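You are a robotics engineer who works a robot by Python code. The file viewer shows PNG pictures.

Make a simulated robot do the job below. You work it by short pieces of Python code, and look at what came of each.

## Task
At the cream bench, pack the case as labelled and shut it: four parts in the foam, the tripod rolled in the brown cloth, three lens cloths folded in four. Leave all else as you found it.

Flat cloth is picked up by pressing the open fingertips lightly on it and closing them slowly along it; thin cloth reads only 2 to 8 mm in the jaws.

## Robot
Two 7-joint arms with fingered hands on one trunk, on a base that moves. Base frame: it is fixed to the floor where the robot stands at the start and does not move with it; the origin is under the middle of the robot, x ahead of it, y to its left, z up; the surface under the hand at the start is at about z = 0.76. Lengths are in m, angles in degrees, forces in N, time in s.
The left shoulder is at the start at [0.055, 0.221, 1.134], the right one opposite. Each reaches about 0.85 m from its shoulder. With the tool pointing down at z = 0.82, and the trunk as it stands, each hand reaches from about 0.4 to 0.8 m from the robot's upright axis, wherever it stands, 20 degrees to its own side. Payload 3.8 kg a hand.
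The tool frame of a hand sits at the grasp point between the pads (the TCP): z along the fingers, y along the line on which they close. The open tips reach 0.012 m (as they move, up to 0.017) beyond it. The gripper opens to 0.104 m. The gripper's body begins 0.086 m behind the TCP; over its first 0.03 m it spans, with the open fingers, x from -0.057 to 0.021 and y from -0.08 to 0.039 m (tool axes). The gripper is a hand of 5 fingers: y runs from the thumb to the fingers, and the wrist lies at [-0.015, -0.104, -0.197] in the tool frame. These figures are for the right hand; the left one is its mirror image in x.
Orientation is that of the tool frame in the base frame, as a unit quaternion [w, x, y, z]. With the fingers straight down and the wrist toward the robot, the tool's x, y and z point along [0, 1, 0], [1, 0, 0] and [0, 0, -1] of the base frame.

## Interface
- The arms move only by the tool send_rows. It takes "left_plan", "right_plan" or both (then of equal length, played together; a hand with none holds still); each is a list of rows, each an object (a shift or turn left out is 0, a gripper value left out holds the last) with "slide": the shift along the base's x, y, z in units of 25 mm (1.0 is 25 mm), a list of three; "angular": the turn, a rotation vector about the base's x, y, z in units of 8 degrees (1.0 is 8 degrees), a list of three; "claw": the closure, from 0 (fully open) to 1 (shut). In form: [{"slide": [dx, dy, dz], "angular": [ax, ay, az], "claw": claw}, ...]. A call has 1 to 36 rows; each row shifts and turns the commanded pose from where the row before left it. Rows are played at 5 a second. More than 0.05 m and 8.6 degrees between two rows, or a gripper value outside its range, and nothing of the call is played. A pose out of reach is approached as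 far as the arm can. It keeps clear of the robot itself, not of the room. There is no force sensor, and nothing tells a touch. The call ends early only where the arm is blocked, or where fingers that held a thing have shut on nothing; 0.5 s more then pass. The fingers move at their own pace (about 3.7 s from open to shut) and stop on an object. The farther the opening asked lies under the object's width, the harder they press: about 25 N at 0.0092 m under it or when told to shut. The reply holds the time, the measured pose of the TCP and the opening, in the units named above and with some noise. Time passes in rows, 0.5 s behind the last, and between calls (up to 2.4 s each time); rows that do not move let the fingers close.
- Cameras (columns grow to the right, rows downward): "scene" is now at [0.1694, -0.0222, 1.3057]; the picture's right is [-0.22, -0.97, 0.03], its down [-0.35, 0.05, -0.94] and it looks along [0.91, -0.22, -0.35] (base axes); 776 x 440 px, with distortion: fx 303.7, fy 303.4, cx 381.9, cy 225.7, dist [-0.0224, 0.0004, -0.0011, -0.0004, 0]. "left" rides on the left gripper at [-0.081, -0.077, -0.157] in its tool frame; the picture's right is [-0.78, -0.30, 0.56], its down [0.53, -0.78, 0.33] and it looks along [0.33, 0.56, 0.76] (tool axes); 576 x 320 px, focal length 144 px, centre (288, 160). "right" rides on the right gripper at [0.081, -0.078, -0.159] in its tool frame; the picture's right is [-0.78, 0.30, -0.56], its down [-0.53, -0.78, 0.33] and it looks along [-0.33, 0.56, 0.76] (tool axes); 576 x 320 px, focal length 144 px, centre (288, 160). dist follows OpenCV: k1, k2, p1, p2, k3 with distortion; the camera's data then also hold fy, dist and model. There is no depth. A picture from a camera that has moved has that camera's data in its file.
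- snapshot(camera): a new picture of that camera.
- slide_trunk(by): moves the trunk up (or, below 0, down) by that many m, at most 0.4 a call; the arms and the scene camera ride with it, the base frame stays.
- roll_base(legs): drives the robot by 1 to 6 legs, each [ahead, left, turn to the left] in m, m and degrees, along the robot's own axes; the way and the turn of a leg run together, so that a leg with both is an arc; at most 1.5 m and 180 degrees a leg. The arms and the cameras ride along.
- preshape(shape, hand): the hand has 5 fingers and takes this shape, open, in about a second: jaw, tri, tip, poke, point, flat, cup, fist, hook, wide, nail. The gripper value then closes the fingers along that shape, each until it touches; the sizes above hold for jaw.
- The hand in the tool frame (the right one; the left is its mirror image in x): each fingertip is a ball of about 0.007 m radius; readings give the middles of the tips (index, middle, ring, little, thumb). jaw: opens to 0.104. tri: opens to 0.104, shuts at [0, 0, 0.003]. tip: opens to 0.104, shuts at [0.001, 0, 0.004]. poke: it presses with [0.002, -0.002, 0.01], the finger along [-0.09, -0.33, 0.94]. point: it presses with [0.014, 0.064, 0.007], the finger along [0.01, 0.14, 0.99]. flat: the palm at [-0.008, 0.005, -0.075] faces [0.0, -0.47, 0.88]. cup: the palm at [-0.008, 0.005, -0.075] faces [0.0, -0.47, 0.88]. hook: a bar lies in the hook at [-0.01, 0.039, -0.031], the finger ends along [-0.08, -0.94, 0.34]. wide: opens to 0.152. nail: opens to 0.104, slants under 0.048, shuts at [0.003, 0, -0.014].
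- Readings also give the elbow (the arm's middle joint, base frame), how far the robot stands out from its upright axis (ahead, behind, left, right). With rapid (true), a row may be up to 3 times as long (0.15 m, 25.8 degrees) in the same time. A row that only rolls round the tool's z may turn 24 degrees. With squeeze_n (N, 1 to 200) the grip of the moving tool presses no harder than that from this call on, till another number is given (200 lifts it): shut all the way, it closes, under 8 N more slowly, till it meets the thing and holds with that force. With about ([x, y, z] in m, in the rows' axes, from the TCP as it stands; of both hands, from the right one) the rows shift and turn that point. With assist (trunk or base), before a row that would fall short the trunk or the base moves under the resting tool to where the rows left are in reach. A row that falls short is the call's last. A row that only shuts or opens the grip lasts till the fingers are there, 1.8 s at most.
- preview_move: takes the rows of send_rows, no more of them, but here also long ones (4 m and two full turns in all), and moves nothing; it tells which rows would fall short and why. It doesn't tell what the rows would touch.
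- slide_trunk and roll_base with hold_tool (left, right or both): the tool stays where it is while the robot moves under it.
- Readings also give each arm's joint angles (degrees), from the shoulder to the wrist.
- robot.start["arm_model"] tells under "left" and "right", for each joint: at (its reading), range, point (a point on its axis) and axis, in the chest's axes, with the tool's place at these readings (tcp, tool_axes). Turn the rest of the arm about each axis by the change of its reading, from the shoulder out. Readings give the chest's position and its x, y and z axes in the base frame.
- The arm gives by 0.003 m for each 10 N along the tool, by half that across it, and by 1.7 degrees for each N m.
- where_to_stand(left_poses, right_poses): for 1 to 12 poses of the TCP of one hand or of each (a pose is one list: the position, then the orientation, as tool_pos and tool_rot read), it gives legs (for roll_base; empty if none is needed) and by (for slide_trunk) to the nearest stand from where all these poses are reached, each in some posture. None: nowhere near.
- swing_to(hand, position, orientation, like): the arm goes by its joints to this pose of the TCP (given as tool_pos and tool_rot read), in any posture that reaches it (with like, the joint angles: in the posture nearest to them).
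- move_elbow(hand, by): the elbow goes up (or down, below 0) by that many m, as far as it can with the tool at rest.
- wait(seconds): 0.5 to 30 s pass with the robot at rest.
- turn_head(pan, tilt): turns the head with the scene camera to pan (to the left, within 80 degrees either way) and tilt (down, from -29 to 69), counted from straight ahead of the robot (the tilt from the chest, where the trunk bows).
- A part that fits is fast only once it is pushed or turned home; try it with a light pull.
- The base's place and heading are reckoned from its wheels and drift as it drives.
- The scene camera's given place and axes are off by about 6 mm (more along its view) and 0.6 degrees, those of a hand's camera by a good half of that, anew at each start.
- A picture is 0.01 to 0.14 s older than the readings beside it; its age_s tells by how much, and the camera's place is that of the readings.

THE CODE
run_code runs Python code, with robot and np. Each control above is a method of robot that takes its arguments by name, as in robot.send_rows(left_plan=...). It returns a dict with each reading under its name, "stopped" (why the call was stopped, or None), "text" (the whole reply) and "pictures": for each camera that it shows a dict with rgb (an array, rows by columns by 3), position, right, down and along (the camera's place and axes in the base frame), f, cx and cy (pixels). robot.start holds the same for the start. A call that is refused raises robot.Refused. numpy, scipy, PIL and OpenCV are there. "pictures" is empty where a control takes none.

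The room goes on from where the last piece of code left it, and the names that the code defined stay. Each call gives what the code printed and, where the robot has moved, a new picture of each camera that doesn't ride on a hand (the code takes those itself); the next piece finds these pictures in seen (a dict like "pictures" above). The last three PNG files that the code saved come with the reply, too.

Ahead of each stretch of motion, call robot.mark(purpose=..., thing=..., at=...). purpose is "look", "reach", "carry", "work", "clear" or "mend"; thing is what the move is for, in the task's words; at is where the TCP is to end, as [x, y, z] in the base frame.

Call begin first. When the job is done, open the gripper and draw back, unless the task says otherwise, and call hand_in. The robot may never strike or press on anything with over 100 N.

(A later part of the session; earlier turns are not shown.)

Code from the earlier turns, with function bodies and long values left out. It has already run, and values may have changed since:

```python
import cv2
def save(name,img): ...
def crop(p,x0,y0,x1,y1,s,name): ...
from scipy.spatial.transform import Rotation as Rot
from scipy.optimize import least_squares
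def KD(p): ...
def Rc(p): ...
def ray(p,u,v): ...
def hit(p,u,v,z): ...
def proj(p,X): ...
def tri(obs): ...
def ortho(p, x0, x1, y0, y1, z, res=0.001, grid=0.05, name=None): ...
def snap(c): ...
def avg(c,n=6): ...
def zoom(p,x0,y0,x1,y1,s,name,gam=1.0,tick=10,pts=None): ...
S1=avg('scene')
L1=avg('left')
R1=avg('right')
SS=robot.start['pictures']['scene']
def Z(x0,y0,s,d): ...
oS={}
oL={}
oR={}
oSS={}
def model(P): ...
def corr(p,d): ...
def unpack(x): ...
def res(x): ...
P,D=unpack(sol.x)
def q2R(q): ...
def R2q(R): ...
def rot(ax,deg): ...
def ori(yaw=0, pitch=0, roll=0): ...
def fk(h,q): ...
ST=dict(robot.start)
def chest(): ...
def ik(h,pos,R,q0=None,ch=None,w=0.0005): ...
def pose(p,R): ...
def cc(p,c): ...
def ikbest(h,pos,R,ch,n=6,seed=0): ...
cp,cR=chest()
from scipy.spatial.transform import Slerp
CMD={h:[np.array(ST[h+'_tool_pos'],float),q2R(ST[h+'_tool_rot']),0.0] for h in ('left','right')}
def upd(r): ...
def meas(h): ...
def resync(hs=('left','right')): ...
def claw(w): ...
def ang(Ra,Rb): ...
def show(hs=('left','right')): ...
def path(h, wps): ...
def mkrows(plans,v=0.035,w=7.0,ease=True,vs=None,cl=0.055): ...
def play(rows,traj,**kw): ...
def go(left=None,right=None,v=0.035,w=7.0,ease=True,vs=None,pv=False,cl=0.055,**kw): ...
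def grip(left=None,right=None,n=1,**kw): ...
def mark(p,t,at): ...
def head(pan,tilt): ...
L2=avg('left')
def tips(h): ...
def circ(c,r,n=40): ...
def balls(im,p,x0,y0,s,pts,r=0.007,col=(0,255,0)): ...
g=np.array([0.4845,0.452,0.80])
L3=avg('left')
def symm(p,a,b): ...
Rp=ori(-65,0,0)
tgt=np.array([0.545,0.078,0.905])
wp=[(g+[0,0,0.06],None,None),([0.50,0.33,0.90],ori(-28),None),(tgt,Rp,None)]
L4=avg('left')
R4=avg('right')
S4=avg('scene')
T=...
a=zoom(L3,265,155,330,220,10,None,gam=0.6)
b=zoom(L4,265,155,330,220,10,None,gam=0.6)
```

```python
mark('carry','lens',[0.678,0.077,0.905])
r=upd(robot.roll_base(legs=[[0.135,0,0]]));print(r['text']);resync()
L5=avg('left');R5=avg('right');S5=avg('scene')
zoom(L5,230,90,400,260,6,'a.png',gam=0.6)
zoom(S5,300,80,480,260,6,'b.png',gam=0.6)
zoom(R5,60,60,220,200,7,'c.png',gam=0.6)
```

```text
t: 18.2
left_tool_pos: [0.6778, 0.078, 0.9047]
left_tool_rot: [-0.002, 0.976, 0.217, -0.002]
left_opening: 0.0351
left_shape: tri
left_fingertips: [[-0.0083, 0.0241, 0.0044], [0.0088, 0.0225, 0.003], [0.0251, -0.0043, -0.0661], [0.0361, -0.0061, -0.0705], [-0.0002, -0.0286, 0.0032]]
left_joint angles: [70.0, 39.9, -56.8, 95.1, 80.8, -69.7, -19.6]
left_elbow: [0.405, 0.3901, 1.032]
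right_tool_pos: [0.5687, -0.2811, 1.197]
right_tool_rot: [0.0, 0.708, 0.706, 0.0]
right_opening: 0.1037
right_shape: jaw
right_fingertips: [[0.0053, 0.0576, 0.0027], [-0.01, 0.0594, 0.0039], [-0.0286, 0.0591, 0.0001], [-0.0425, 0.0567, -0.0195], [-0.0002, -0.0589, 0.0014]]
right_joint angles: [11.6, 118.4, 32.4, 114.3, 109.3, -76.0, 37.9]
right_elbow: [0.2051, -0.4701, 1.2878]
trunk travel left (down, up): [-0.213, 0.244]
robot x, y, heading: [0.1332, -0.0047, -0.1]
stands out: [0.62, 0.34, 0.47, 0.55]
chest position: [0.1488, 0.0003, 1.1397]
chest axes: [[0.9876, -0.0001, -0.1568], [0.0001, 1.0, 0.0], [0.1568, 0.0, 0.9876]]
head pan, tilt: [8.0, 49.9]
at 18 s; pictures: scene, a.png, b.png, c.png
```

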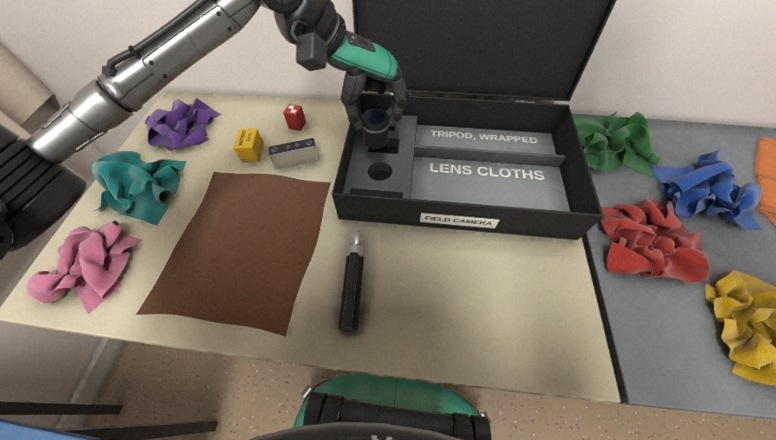

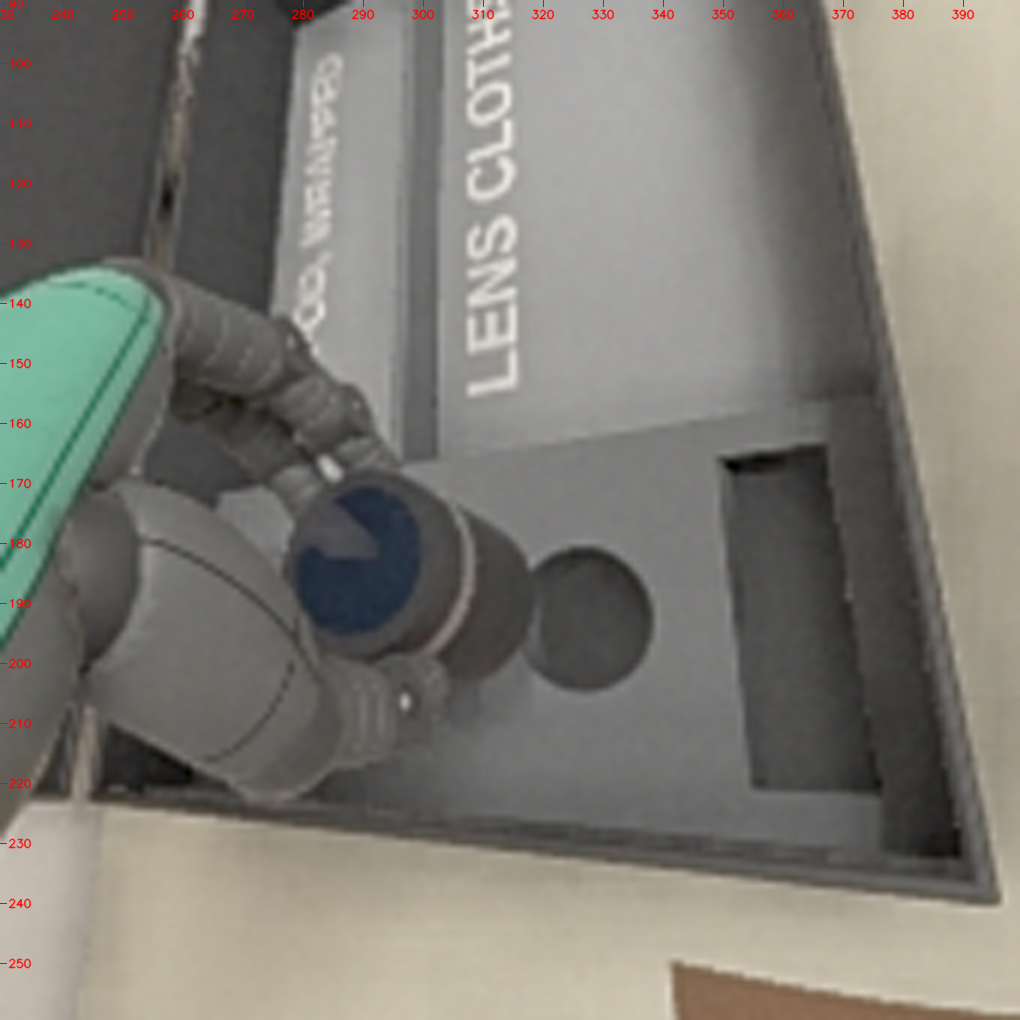

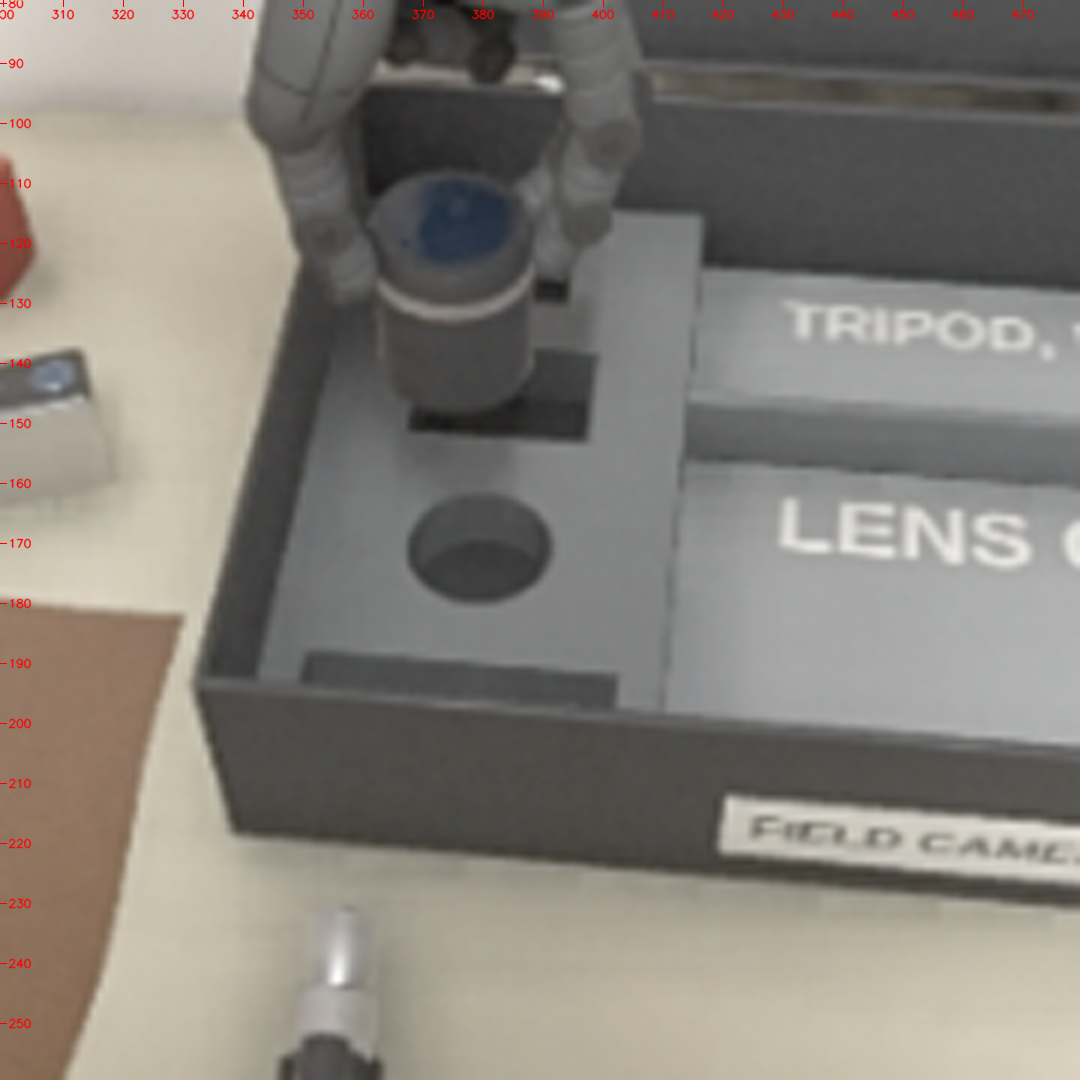

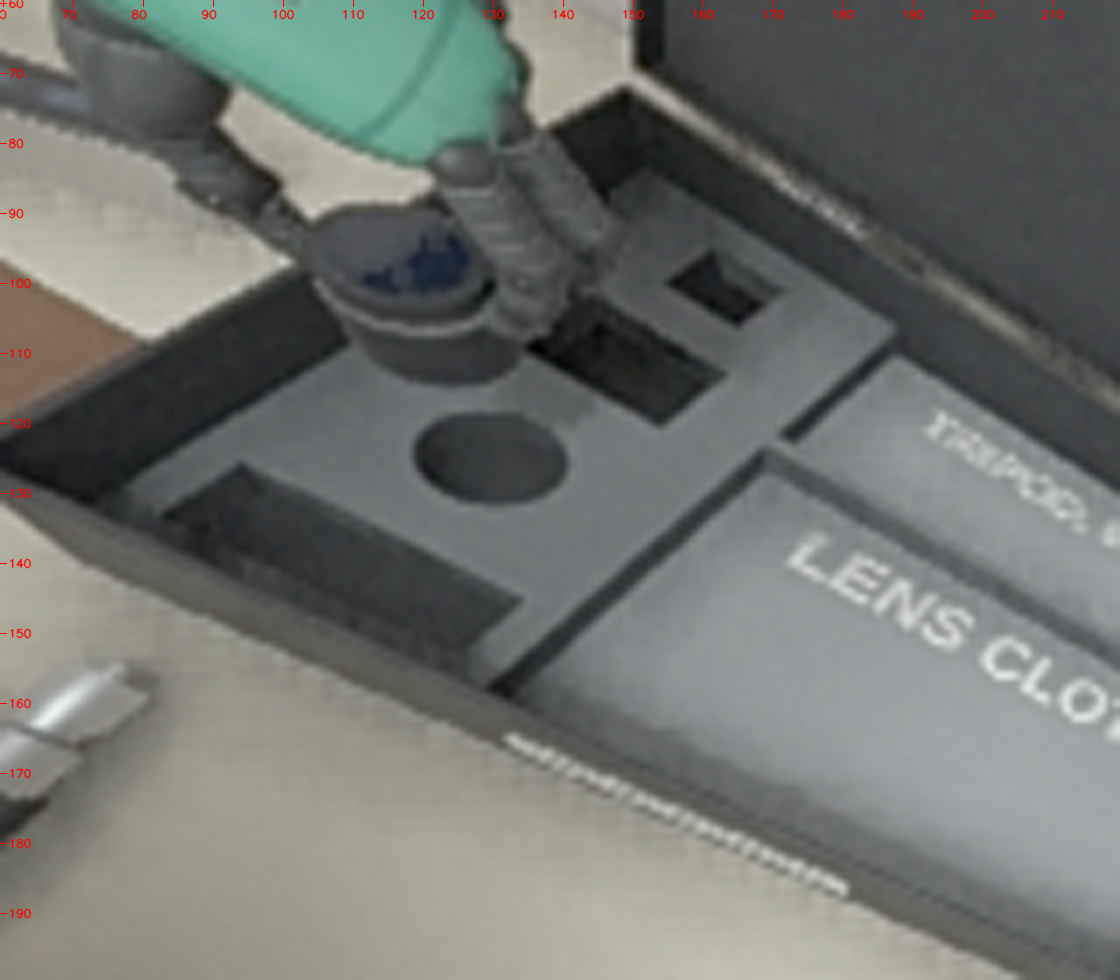

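```python
oL5=Z(230,90,6,dict(rc=(584.5,619),lBR=(717,457),lFR=(826,443),lBL=(753,789),lFL=(882,795),cTFL=(1001,904),clFR=(671,961)))
oS5=Z(300,80,6,dict(rc=(480,548),lBL=(306,650),lBR=(619,673),bFL=(407,432),bFR=(589,442),bBR=(600,352),sFR=(569,304),FBR=(703,215),cTFL=(193,680),cBFL=(233,834),clFR=(184,616)))
oR5=Z(60,60,7,dict(rc=(491,458),lBL=(242,463),lBR=(526,601),sBL=(712,251),sBR=(783,291),sFR=(739,327),sFL=(667,282),bBR=(727,375),bFR=(663,427),bFL=(525,350),FBR=(897,326),FBL=(648,167),cTBL=(628,86)))
oL2=Z(160,60,4,dict(clFL=(531,284),clNL=(931,812),lens=(609,522),Y_BNR=(599,153),Y_BNL=(563,200),Y_TNL=(528,160),Y_TNR=(568,108)))
del oL2['Y_TNL'],oL2['Y_TNR']
oL4=Z(0,0,2.3,dict(lidR=(328,82),tabR=(207,177),tabL=(141,259),cBFL=(728,522),clFR=(652,551),clNR=(1127,649),cTFR=(695,136),cBFR=(724,177)))
P['ll']=0.029;keys=list(P)
_model=model
def model(P):
    M=_model(P);c,s=np.cos(P['cyaw']),np.sin(P['cyaw']);d=np.array([c,s,0])*P['ll']
    M['lFL']=M['lBL']-d;M['lFR']=M['lBR']-d;M['lc']=(M['lFL']+M['lBR'])/2
    return M
views=[('scene',S1,oS,0,'h0'),('scene',SS,oSS,0,'h1'),('left',L1,oL,0,'l1'),('right',R1,oR,0,'r1'),('left',L2,oL2,0,'l2'),('left',L4,oL4,0,'l4'),('left',L5,oL5,1,'l4'),('scene',S5,oS5,1,'h2'),('right',R5,oR5,1,'r1')]
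def wcorr(p,d):
    q=dict(p);Rr=Rot.from_rotvec(d[3:6]).as_matrix();q['position']=np.array(p['position'])+d[:3];q['right'],q['down'],q['along']=(Rr@Rc(p)).T;return q
def drift(p,d,c=np.array([0.135,0,0])):
    q=dict(p);Rr=rot('z',np.degrees(d[2]));q['position']=Rr@(np.array(p['position'])-c)+c+[d[0],d[1],0];q['right'],q['down'],q['along']=(Rr@Rc(p)).T;return q
def BA(views,P,D):
    groups=sorted(set(v[4] for v in views));n=len(keys)
    def un(x):
        return dict(zip(keys,x[:n])),{'scene':x[n:n+6],'left':x[n+6:n+12],'right':x[n+12:n+18]},x[n+18:n+21],{g:x[n+21+6*i:n+27+6*i] for i,g in enumerate(groups)}
    def cam(v,D,dr,G):
        q=wcorr(corr(v[1],D[v[0]]),G[v[4]])
        return drift(q,dr) if v[3]==0 else q   # world = frame of the present stand
    def res(x):
        P,D,dr,G=un(x);M=model(P);r=[]
        for v in views:
            o=v[2];r.append(((proj(cam(v,D,dr,G),[M[k] for k in o])-np.array(list(o.values())))/(0.6 if v[1] is L4 else 0.35)).ravel())
        for c in D:r.append(D[c]/(np.array([.004,.004,.007,.008,.008,.008]) if c=='scene' else np.array([.003,.003,.003,.006,.006,.006])))
        for g in G:r.append(G[g]/(np.array([.001]*3+[.002]*3) if g[0]=='h' else np.array([.0025]*3+[.005]*3)))
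        r.append(dr/[.004,.004,.005]);r.append([(P['zt']-0.76)/0.005]);return np.concatenate(r)
    x0=np.r_[[P[k] for k in keys],D['scene'],D['left'],D['right'],np.zeros(3+6*len(groups))]
    sol=least_squares(res,x0,loss='soft_l1',x_scale=0.01,max_nfev=40)
    P,D,dr,G=un(sol.x);return P,D,dr,G,[cam(v,D,dr,G) for v in views],sol
P,D,dr,G,cams,sol=BA(views,P,D);M=model(P)
print(' '.join('%s=%.4f'%(k,P[k]) for k in keys));print(D,dr,G,np.sqrt(np.mean(sol.fun**2)))
for v,q in zip(views,cams):
    o=v[2];print(v[4],{k:np.round(proj(q,M[k])[0]-o[k],1).tolist() for k in o if np.abs(proj(q,M[k])[0]-o[k]).max()>0.8})
u=lambda x0,y0,s,a,b:(x0+a/s-.5,y0+b/s-.5)
X,e=tri([(cams[6],*u(230,90,6,357.5,559)),(cams[7],*u(300,80,6,452,229)),(cams[8],*u(60,60,7,400,255))]);print(X,e,M['rc'],meas('left')[0])
```

```text
zt=0.7619 cx=0.5761 cy=-0.0745 cyaw=0.0137 cL=0.2677 cW=0.4293 cH=0.0768 wall=0.0044 fz=0.0309 flz=0.0073 fy=0.0864 sx=0.2289 sy=0.1484 sl=0.0330 sw=0.0344 bx=0.1666 by=0.1481 bl=0.0418 bw=0.0601 rx=0.0957 ry=0.1485 lx=0.0494 ly=0.1483 lw=0.0964 dvx=0.1650 dvz=0.0346 lidx=0.8976 lidz=1.1088 tabx=0.9111 tabz=1.1345 tabw=0.0883 Yx=0.7216 Yy=0.3629 Ya=0.1724 Yl=0.0561 Yw=0.0379 Yh=0.0404 Cx=0.7079 Cy=0.2590 Ca=0.3865 Cl=0.0242 Cw=0.0910 Ch=0.0401 Rx=0.8155 Ry=0.2885 Ra=-0.1271 Rl=0.0306 Rw=0.0298 Rh=0.0449 lensx=0.4810 lensy=0.4539 lensz=0.0444 k1x=0.6566 k1y=0.4248 k2x=0.6550 k2y=0.1736 k3x=0.3554 k3y=0.4275 k4x=0.3556 k4y=0.1773 ll=0.0304
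{'scene': array([0.0019, 0.0013, 0.0114, 0.0029, 0.0046, 0.0053]), 'left': array([-0.0024,  0.0007, -0.0081, -0.0066, -0.0045, -0.006 ]), 'right': array([ 0.0015,  0.003 ,  0.0004, -0.0008,  0.0018, -0.0033])} [-0.0013  0.0012  0.0004] {'h0': array([ 0.0005, -0.0002, -0.0001,  0.0007,  0.0005, -0.0001]), 'h1': array([-0.0004,  0.0004, -0.    , -0.0006, -0.0001, -0.0005]), 'h2': array([-0.0001, -0.0001, -0.0002, -0.    , -0.0004, -0.0001]), 'l1': array([-0.0001, -0.0004,  0.0013, -0.002 , -0.0007,  0.0008]), 'l2': array([0.0004, 0.0002, 0.0008, 0.0031, 0.0021, 0.0025]), 'l4': array([ 0.0001,  0.002 , -0.    , -0.0012, -0.0014,  0.002 ]), 'r1': array([-0.0007, -0.0021, -0.0002, -0.0024,  0.0005,  0.0008])} 0.8551549136609711
h0 {}
h1 {'cTFL': [-0.3, 1.3]}
l1 {}
r1 {'lidR': [-0.1, 1.3]}
l2 {}
l4 {'tabR': [-1.4, 1.0], 'cTFR': [0.9, -0.7], 'cBFR': [0.0, 2.4]}
l4 {'cTFL': [-2.2, -0.2]}
h2 {}
r1 {'bFL': [-1.6, -0.6]}
[0.6785 0.0806 0.9112] [array([0.5, 0.4]), array([ 0. , -0.7]), array([0.2, 0.3])] [0.6697 0.0753 0.7929] [0.6778 0.078  0.9047]
at 18 s; pictures: none, as the robot has not moved
```

```python
p0=CMD['left'][0].copy();t=p0+[-0.0088,-0.0053,-0.068]
mark('carry','lens',t+[0,0,-0.028])
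go(left=[(t+[0,0,0.03],None,None),(t,None,None)],v=0.02);show(['left'])
L6=avg('left');R6=avg('right');S6=avg('scene')
def cam(p,c,g=None):
    q=corr(p,D[c]);return wcorr(q,G[g]) if g else q
def draw(im,p,x0,y0,s,pts,col=(0,255,0),closed=True):
    uv=proj(p,pts);cv2.polylines(im,[np.round(((uv-[x0,y0]+0.5)*s)*16).astype(np.int32)],closed,col,1,cv2.LINE_AA,4)
def around(p,X,half,s,gam=0.55,polys=(),tick=10):
    u_,v_=proj(p,X)[0];x0=max(int(u_-half),0);y0=max(int(v_-half),0)
    im=zoom(p,x0,y0,x0+2*half,y0+2*half,s,None,gam=gam,tick=tick)
    for pts,col in polys: draw(im,p,x0,y0,s,pts,col)
    out=np.zeros((int(2*half*s),int(2*half*s),3),np.uint8);out[:im.shape[0],:im.shape[1]]=im[:out.shape[0],:out.shape[1]]
    print('crop',x0,y0,s)
    return out
Xl=X+(meas('left')[0]-p0)
polys=[(circ(M['rc'],0.0232),(255,0,0)),(circ(Xl,0.021),(0,255,0)),(circ(Xl-[0,0,0.0445],0.021),(0,255,0))]
for n,p,c,g_ in(('a',L6,'left','l4'),('b',S6,'scene','h2'),('c',R6,'right','r1')):
    save(n+'.png',np.hstack([around(cam(p,c,g_),M['rc']+[0,0,0.02],30,11),around(cam(p,c,g_),M['rc']+[0,0,0.02],30,11,polys=polys)]))
```

```text
t 19.6 stopped None
left [0.668  0.0727 0.8374] err [-1.   0.   0.7] ang 0.1 open 0.0351 q [63.2, 39.8, -59.2, 94.7, 76.5, -62.9, -21.5] elb [0.391, 0.389, 1.005]
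crop 270 157 11
crop 270 157 11
crop 349 133 11
crop 349 133 11
crop 98 91 11
crop 98 91 11
at 20 s; pictures: scene, a.png, b.png, c.png
```

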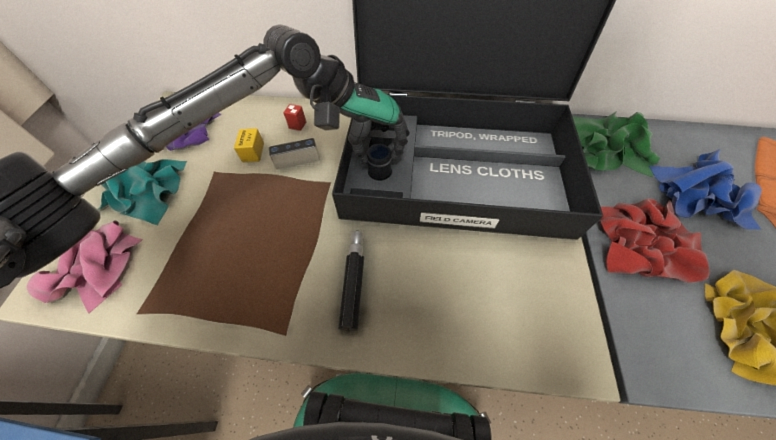

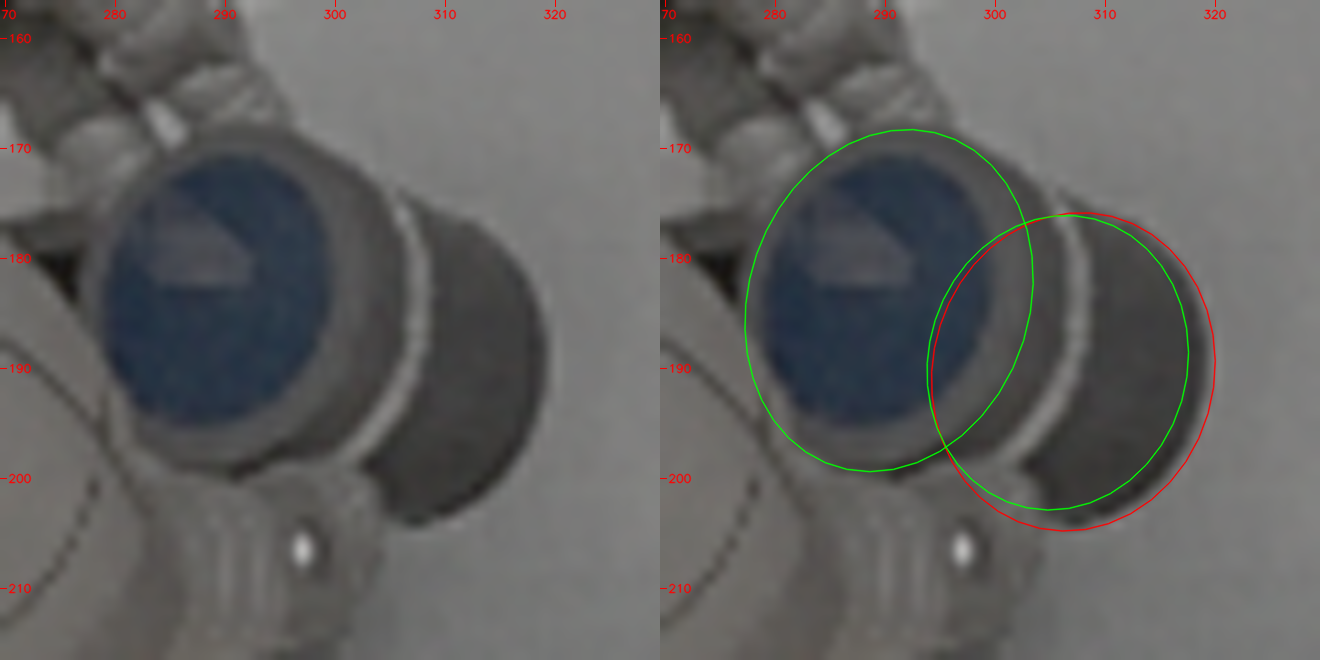

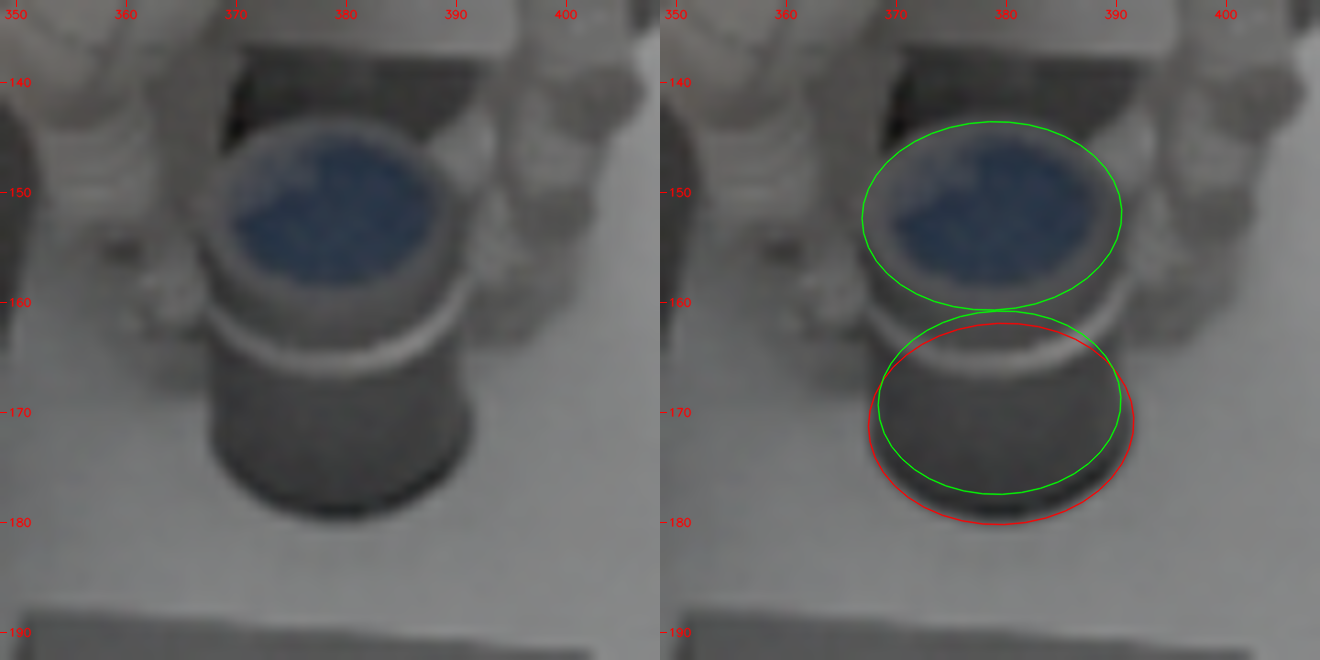

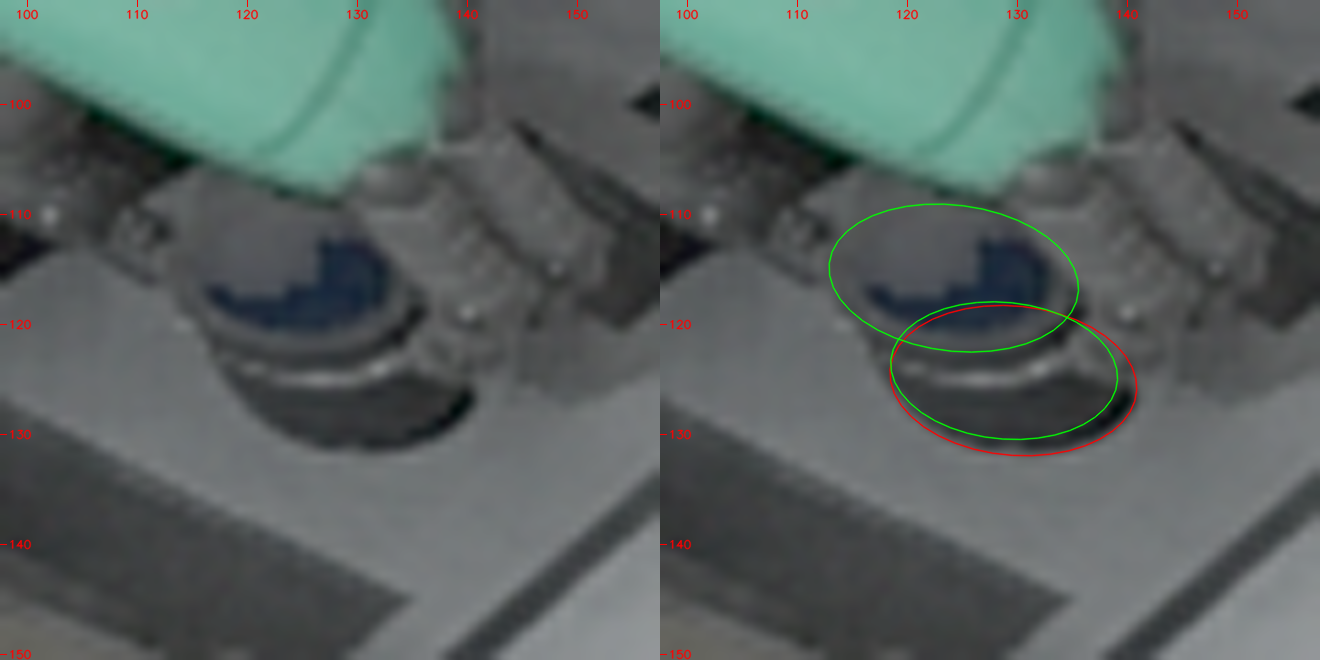

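```python
t2=CMD['left'][0]+[0.0008,0,-0.0295]
go(left=[(t2,None,None)],v=0.007);show(['left']);print(ST['left_fingertips'])
L7=avg('left',3);S7=avg('scene',3)
Xl=X+(meas('left')[0]-p0);print(Xl)
polys=[(circ(M['rc'],0.0232),(255,0,0)),(circ(Xl,0.021),(0,255,0))]
save('a.png',np.hstack([around(cam(L7,'left','l4'),M['rc']+[0,0,0.01],30,11,polys=polys),around(cam(S7,'scene','h2'),M['rc']+[0,0,0.01],30,11,polys=polys)]))
```

```text
t 21.3 stopped None
left [0.6719 0.073  0.8119] err [2.1 0.3 4.7] ang 0.6 open 0.0304 q [61.0, 38.9, -59.7, 92.4, 75.5, -60.1, -23.8] elb [0.388, 0.3849, 0.996]
[[-0.0088, 0.0243, 0.0055], [0.0088, 0.0225, 0.003], [0.024, -0.0054, -0.0621], [0.0366, -0.007, -0.0662], [0.0038, -0.0259, 0.0037]]
[0.6726 0.0756 0.8184]
crop 267 155 11
crop 349 137 11
at 21 s; pictures: scene, a.png
```

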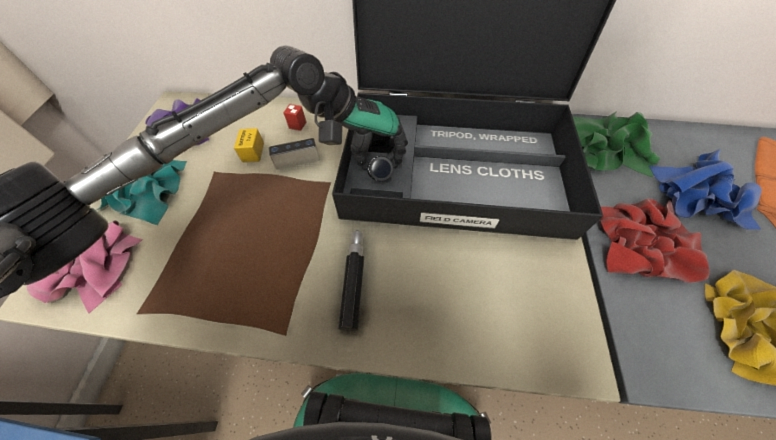

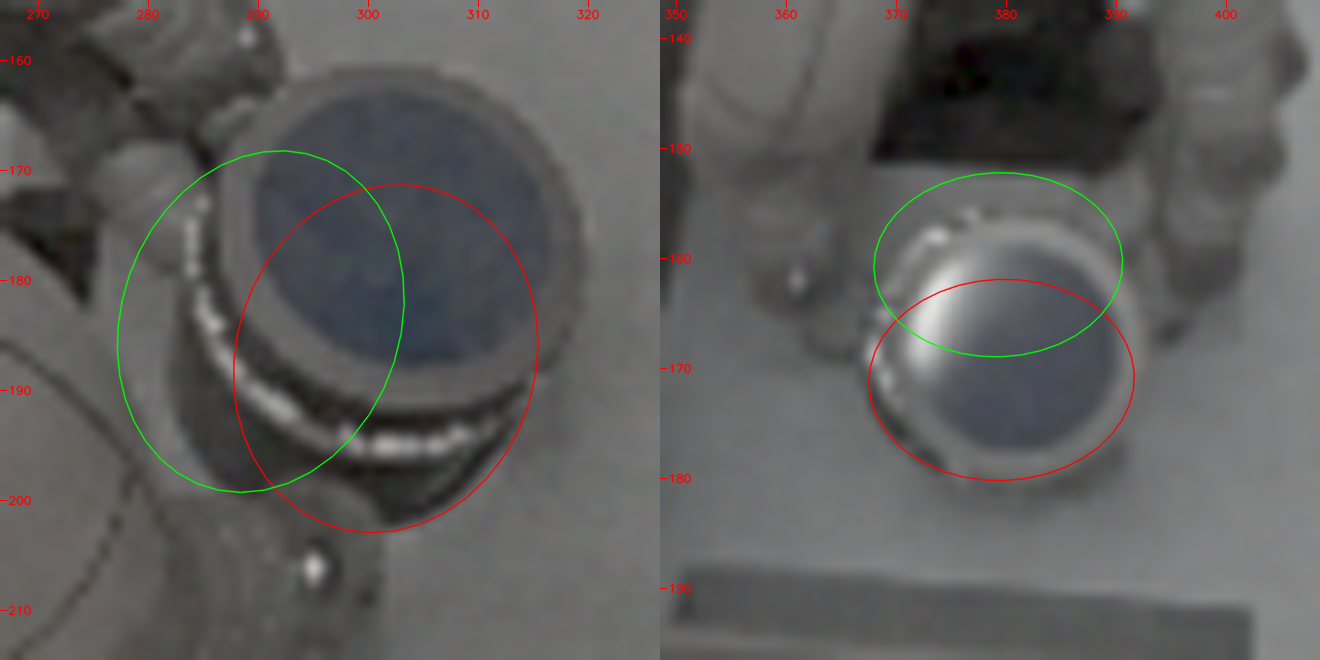

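```python
L7=avg('left',8);S7=avg('scene',8);R7=avg('right',8)
save('a.png',around(cam(L7,'left','l4'),M['rc']+[0,0,0.01],35,14,gam=0.5))
save('b.png',around(cam(S7,'scene','h2'),M['rc']+[0,0,0.01],30,16,gam=0.5))
save('c.png',around(cam(R7,'right','r1'),M['rc']+[0,0,0.01],30,16,gam=0.5))
```

```text
crop 262 150 14
crop 349 137 16
crop 99 93 16
at 21 s; pictures: a.png, b.png, c.png
```

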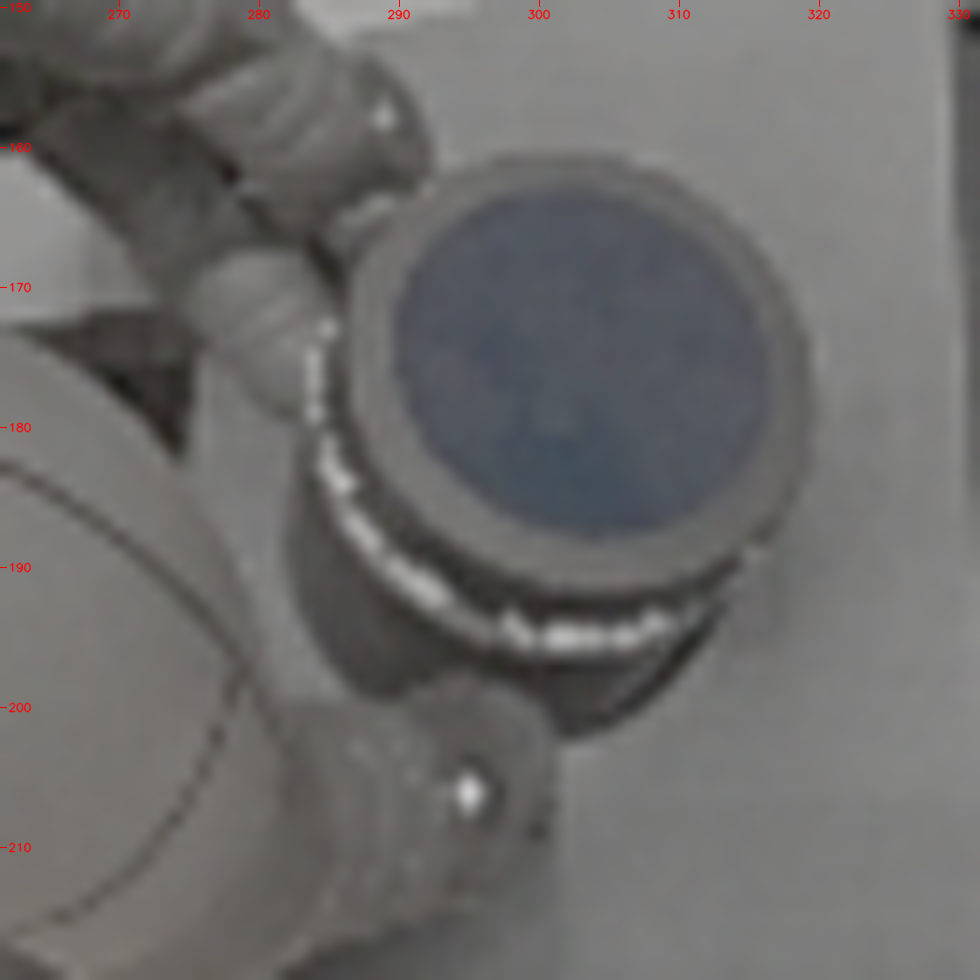

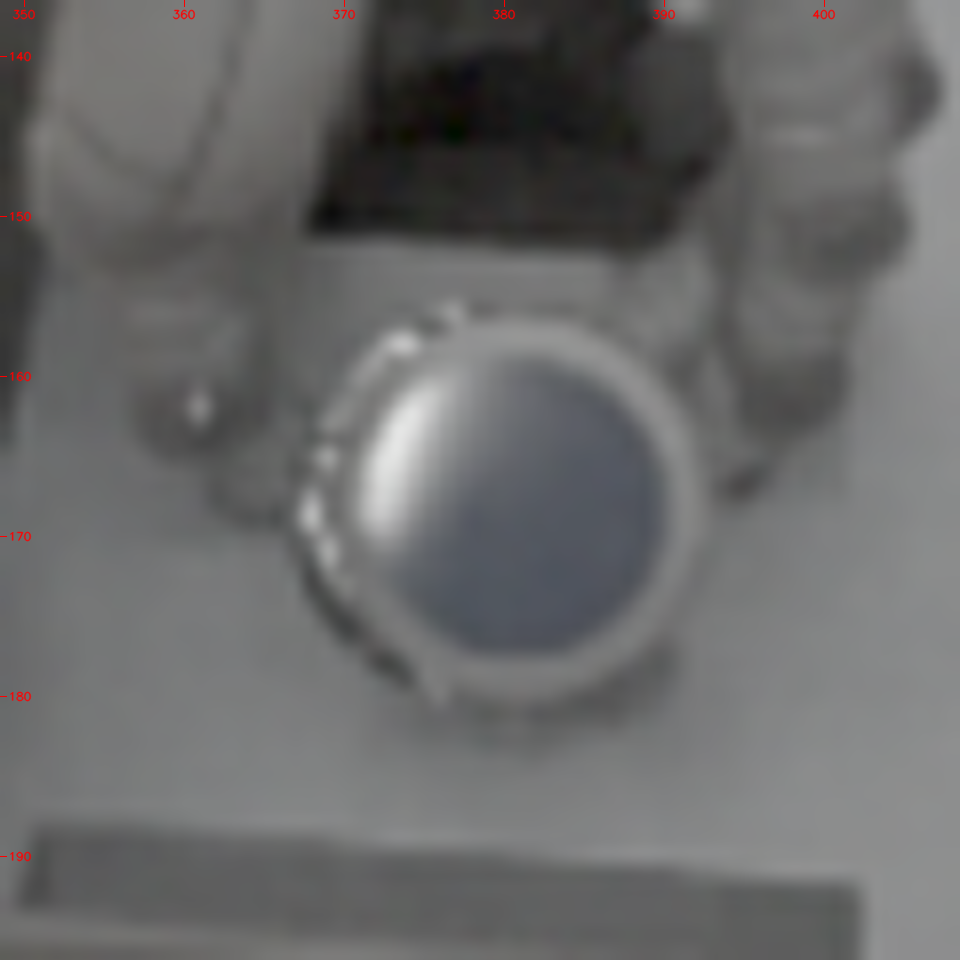

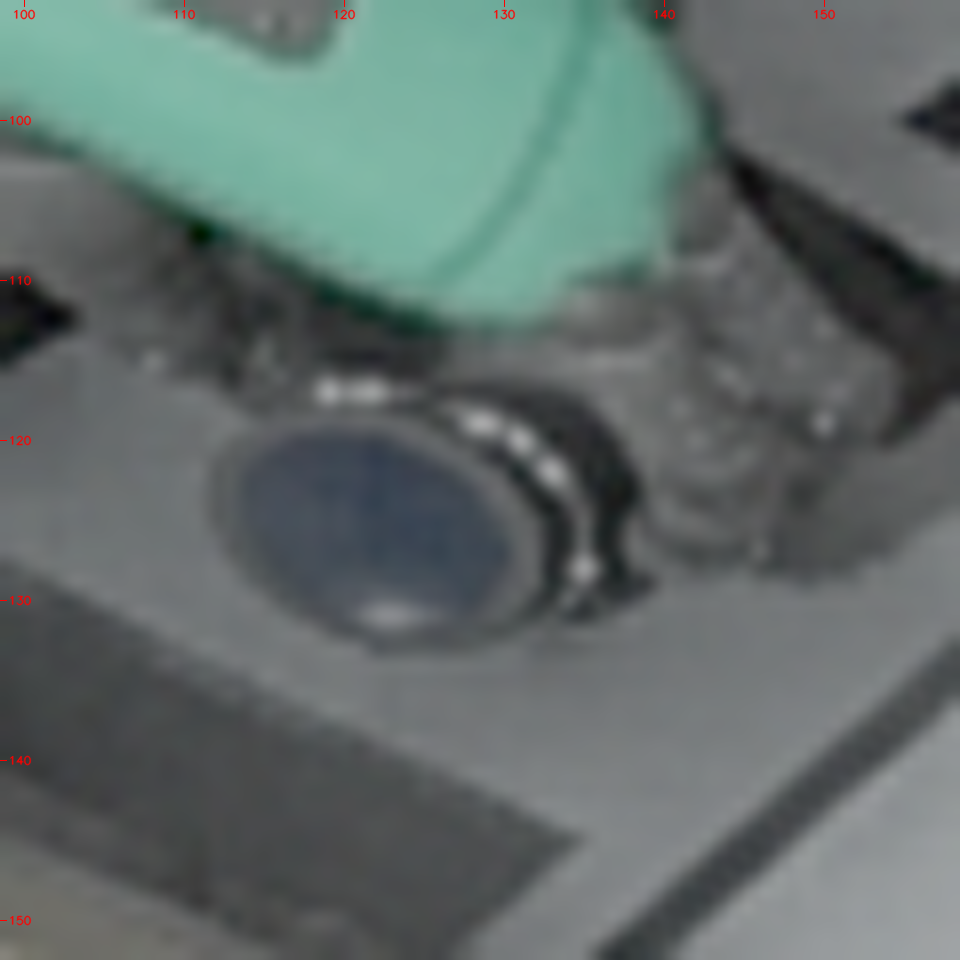

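```python
def fitlens(obs,x0):
    def res(x):
        c=x[:3];n=np.array([x[3],x[4],1.]);n/=np.linalg.norm(n);r=[]
        a=np.cross(n,[0,1,0]);a/=np.linalg.norm(a);b=np.cross(n,a);t=np.linspace(0,2*np.pi,720)
        for p,cr,d in obs:
            for k,pts in d.items():
                dz,rad={'g':(0,x[5]),'t':(0,0.021),'r':(x[6],0.0213),'b':(0.0445,0.021)}[k]
                uv=proj(p,c-n*dz+rad*(np.outer(np.cos(t),a)+np.outer(np.sin(t),b)));m=uv.mean(0)
                for q in pts:
                    q=np.array(u(*cr,*q));i=np.argmin(np.linalg.norm(uv-q,axis=1));tt=uv[(i+1)%719]-uv[i-1 if i else 718];nn=np.array([tt[1],-tt[0]]);nn/=np.linalg.norm(nn)
                    if nn@(uv[i]-m)<0: nn=-nn
                    r.append(nn@(q-uv[i]))
        return np.r_[r,(x[5]-0.0168)/0.002,(x[6]-0.013)/0.003]
    s=least_squares(res,x0,x_scale=[.001]*3+[.05]*2+[.001]*2,diff_step=None,loss='soft_l1',f_scale=0.5)
    n=np.array([s.x[3],s.x[4],1.]);n/=np.linalg.norm(n)
    print('top',s.x[:3],'axis',n,'tilt',np.degrees(np.arccos(n[2])),'bottom',s.x[:3]-n*0.0445,s.x[5:],'rms',np.sqrt(np.mean(s.fun**2)));return s.x[:3],n
obs=[(cam(L7,'left','l4'),(262,150,14),dict(g=[(393,340),(420,245),(480,197),(560,187),(650,208),(730,275),(770,370),(752,460),(690,520),(600,542),(500,515),(425,440)],t=[(348,350),(430,182),(560,152),(700,185),(790,290),(815,410),(745,555),(600,594),(480,565),(380,470)],r=[(313,380),(335,480),(365,537),(425,592),(515,632),(570,638),(650,628)],b=[(285,540),(300,615),(335,670),(385,700)])),
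(cam(S7,'scene','h2'),(349,137,16),dict(g=[(510,352),(600,385),(667,500),(620,610),(510,658),(400,610),(360,490),(400,390)],t=[(515,318),(705,500),(515,705)],r=[(452,313),(403,343),(327,457),(311,515),(330,552)])),
(cam(R7,'right','r1'),(99,93,16),dict(g=[(240,500),(290,435),(360,428),(450,465),(513,555),(470,615),(390,628),(290,585)],r=[(330,391),(368,391),(480,424),(520,440),(552,470),(584,567)],b=[(520,385),(580,405),(640,490)]))]
c7,n7=fitlens(obs,np.r_[0.65,0.07,0.82,-0.8,-0.2,0.0168,0.013])
print('pocket',M['rc']);tp=tips('left');print(tp[[0,1,4]])
for t_ in tp[[0,1,4]]:
    d=t_-c7;al=d@n7;print('below top',-al,'radial',np.linalg.norm(d-al*n7),d-al*n7)
```

```text
top [0.647  0.0689 0.8269] axis [-0.6666 -0.1874  0.7215] tilt 43.82216818846348 bottom [0.6767 0.0772 0.7948] [0.0169 0.0128] rms 0.38825730762791033
pocket [0.6697 0.0753 0.7929]
[[0.6742 0.0472 0.8065]
 [0.6894 0.0563 0.809 ]
 [0.6644 0.0981 0.8081]]
below top 0.028818364287406962 radial 0.028184571971929934 [ 0.008  -0.027   0.0004]
below top 0.03882485982782816 radial 0.0276811876890993 [ 0.0165 -0.0198  0.0101]
below top 0.030617270772736783 radial 0.023877057434088786 [-0.0031  0.0235  0.0033]
at 21 s; pictures: none, as the robot has not moved
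```

```python
pm=meas('left')[0]
mark('mend','lens',[0.655,0.071,0.825])
go(left=[(pm+[-0.001,0,0.0],None,None)],v=0.01)
grip(left=claw(0.058),squeeze_n=12);show(['left'])
L8=avg('left',6);S8=avg('scene',6)
def lenspoly(c,n):
    a=np.cross(n,[0,1,0]);a/=np.linalg.norm(a);b=np.cross(n,a);t=np.linspace(0,2*np.pi,50)
    return [(c-n*dz+0.021*(np.outer(np.cos(t),a)+np.outer(np.sin(t),b)),(0,255,0)) for dz in(0,0.0445)]
save('a.png',np.hstack([around(cam(L8,'left','l4'),M['rc']+[0,0,0.01],35,9,polys=lenspoly(c7,n7)),around(cam(S8,'scene','h2'),M['rc']+[0,0,0.01],35,9,polys=lenspoly(c7,n7))]))
```

```text
t 23.5 stopped None
left [0.6698 0.0728 0.8126] err [-1.1 -0.2  0.7] ang 0.2 open 0.0581 q [61.1, 38.9, -59.8, 92.6, 75.6, -60.6, -23.4] elb [0.388, 0.3849, 0.996]
crop 261 150 9
crop 344 132 9
at 24 s; pictures: scene, a.png
```

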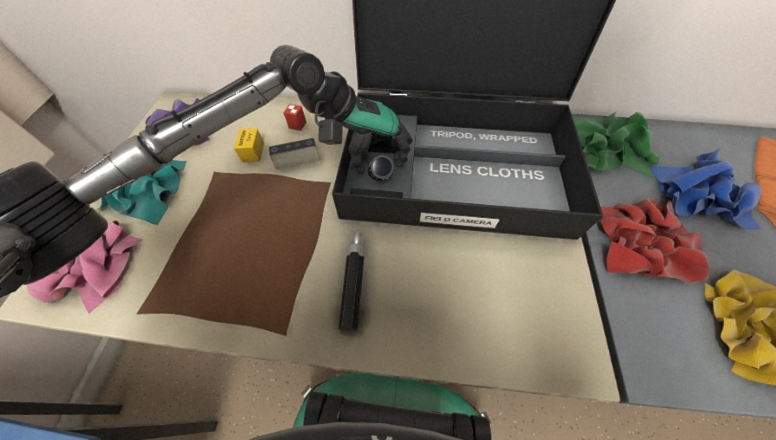

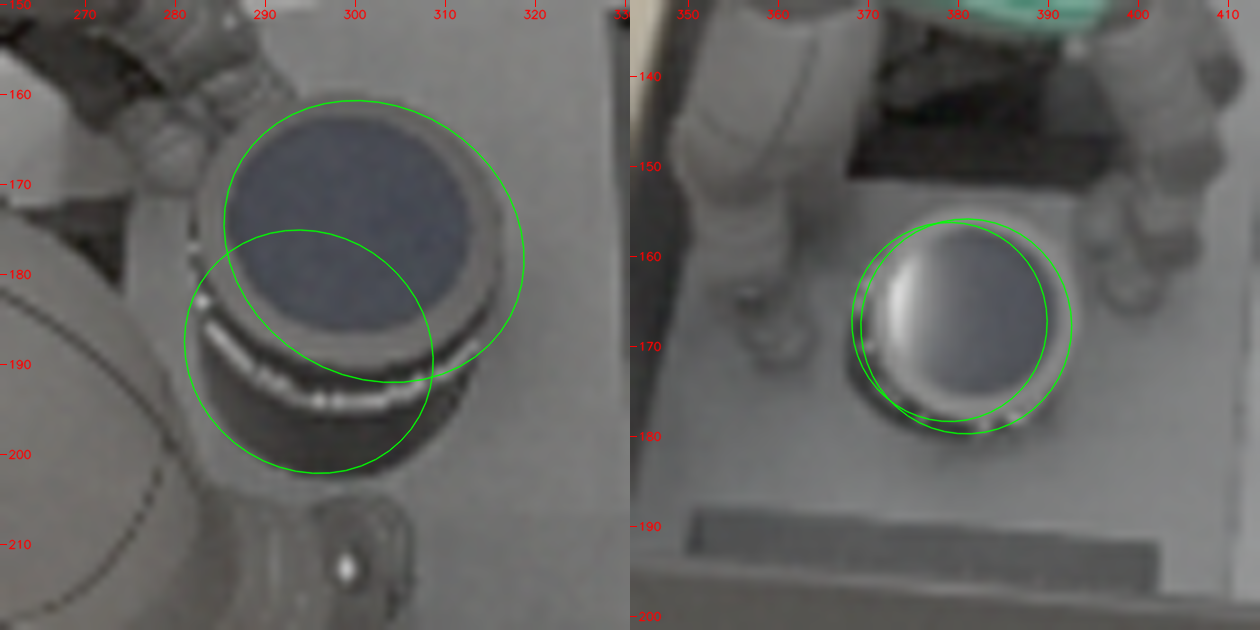

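```python
obs=[(cam(L8,'left','l4'),(261,150,9),dict(g=[(228,215),(260,148),(350,116),(430,150),(470,225),(440,295),(350,333),(265,300)],t=[(197,215),(350,90),(460,130),(503,225),(450,330),(350,365),(240,325)],r=[(202,300),(225,345),(275,383),(340,402),(400,395),(470,350)],b=[(198,380),(240,440),(310,475)])),
(cam(S8,'scene','h2'),(344,132,9),dict(g=[(340,228),(255,310),(425,315),(345,396)],t=[(345,207),(447,310)],r=[(237,285),(238,345),(352,424),(385,417)]))]
c8,n8=fitlens(obs,np.r_[c7,n7[:2]/n7[2],0.0168,0.013])
save('a.png',np.hstack([around(cam(L8,'left','l4'),M['rc']+[0,0,0.01],35,9,polys=lenspoly(c8,n8)),around(cam(S8,'scene','h2'),M['rc']+[0,0,0.01],35,9,polys=lenspoly(c8,n8))]))
Rcur=CMD['left'][1]
axr=np.cross([0,0,1.],n8);Rg=rot(axr,np.degrees(np.arccos(n8[2])))@Rcur
print(Rg)
# lens centre in the tool frame as seen by the cameras when it was held upright
pL5,RL5=np.array([0.6778,0.078,0.9047]),q2R([-0.002,0.976,0.217,-0.002]);off=RL5.T@(X-pL5);print('top in tool',off)
tg=c8-Rg@(off*[1,1,0]+[0,0,-0.005]);print(tg)
go(left=[(tg,Rg,None)],pv=True)
print('cam at',tg+Rg@np.array([-0.081,-0.077,-0.157]),'tips',np.array(ST['left_fingertips'])@Rg.T+tg)
```

```text
top [0.6497 0.0674 0.8293] axis [-0.5484 -0.2327  0.8032] tilt 36.561862280453894 bottom [0.6741 0.0777 0.7935] [0.0166 0.0127] rms 0.347225157997868
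crop 261 150 9
crop 344 132 9
[[ 0.7264  0.4198  0.5442]
 [ 0.3476 -0.9075  0.236 ]
 [ 0.5929  0.0177 -0.8051]]
top in tool [ 0.0017 -0.0021 -0.0065]
[0.6521 0.0661 0.8243]
preview 7 rows: every row is in reach
left fingertips at the last pose, as now bent (base frame): [[0.662, 0.031, 0.817], [0.676, 0.037, 0.828], [0.636, 0.068, 0.885], [0.641, 0.071, 0.896], [0.638, 0.1, 0.822]]
cam at [0.4755 0.0707 0.9013] tips [[0.6628 0.0315 0.8163]
 [0.6763 0.0376 0.8269]
 [0.6368 0.0678 0.8844]
 [0.6411 0.0716 0.8955]
 [0.6385 0.1005 0.8212]]
at 24 s; pictures: scene, a.png
```

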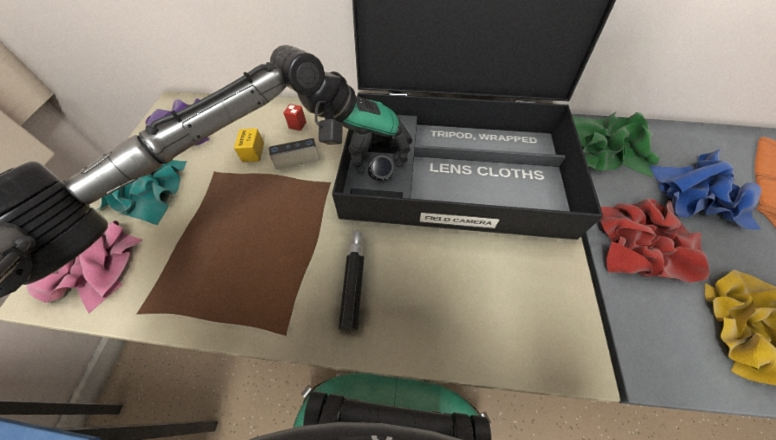

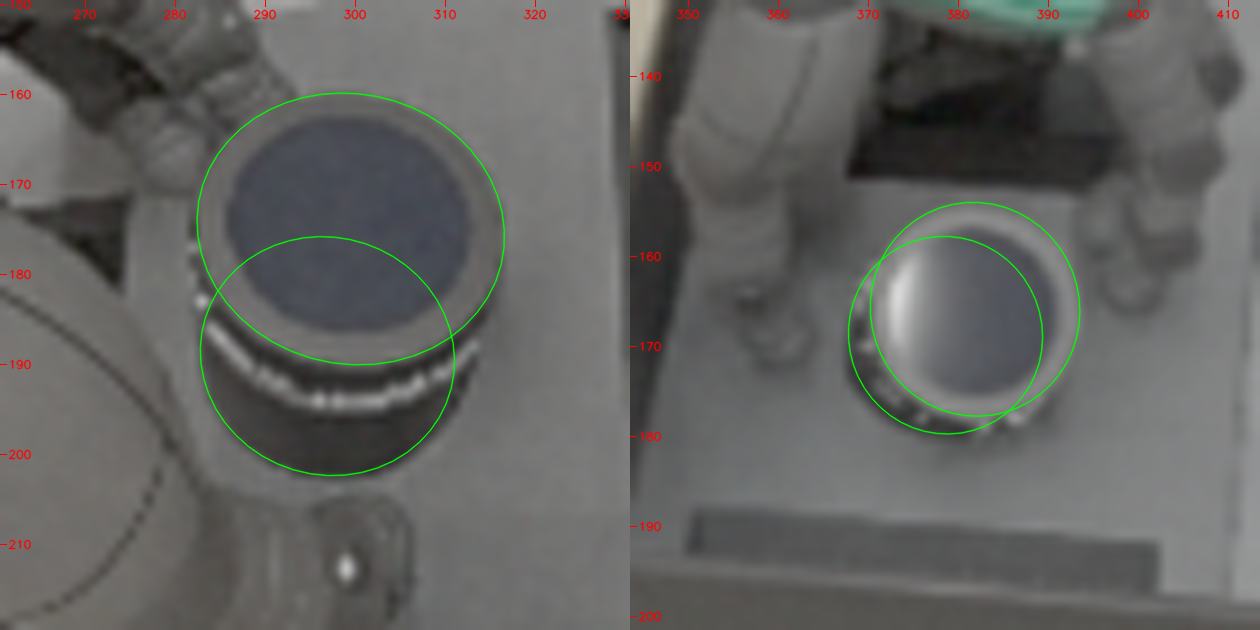

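```python
mark('mend','lens',tg)
go(left=[((CMD['left'][0]+tg)/2+[0,0,0.002],Slerp([0,1],Rot.from_matrix([Rcur,Rg]))(0.4).as_matrix(),None),(tg,Rg,None)],w=6);show(['left'])
L9=avg('left',6);S9=avg('scene',6)
a=zoom(L9,262,150,332,220,9,None,gam=0.55);b=zoom(L6,262,150,332,220,9,None,gam=0.55)
for pts,col in lenspoly(c8,n8): draw(a,cam(L9,'left','l4'),262,150,9,pts)
save('a.png',np.hstack([a,b]))
```

```text
t 25.4 stopped None
left [0.6516 0.0664 0.8256] err [-0.5  0.3  1.3] ang 0.1 open 0.0581 q [54.3, 45.1, -67.4, 118.6, 22.7, -56.1, -1.4] elb [0.3551, 0.4089, 0.9832]
at 25 s; pictures: scene, a.png
```

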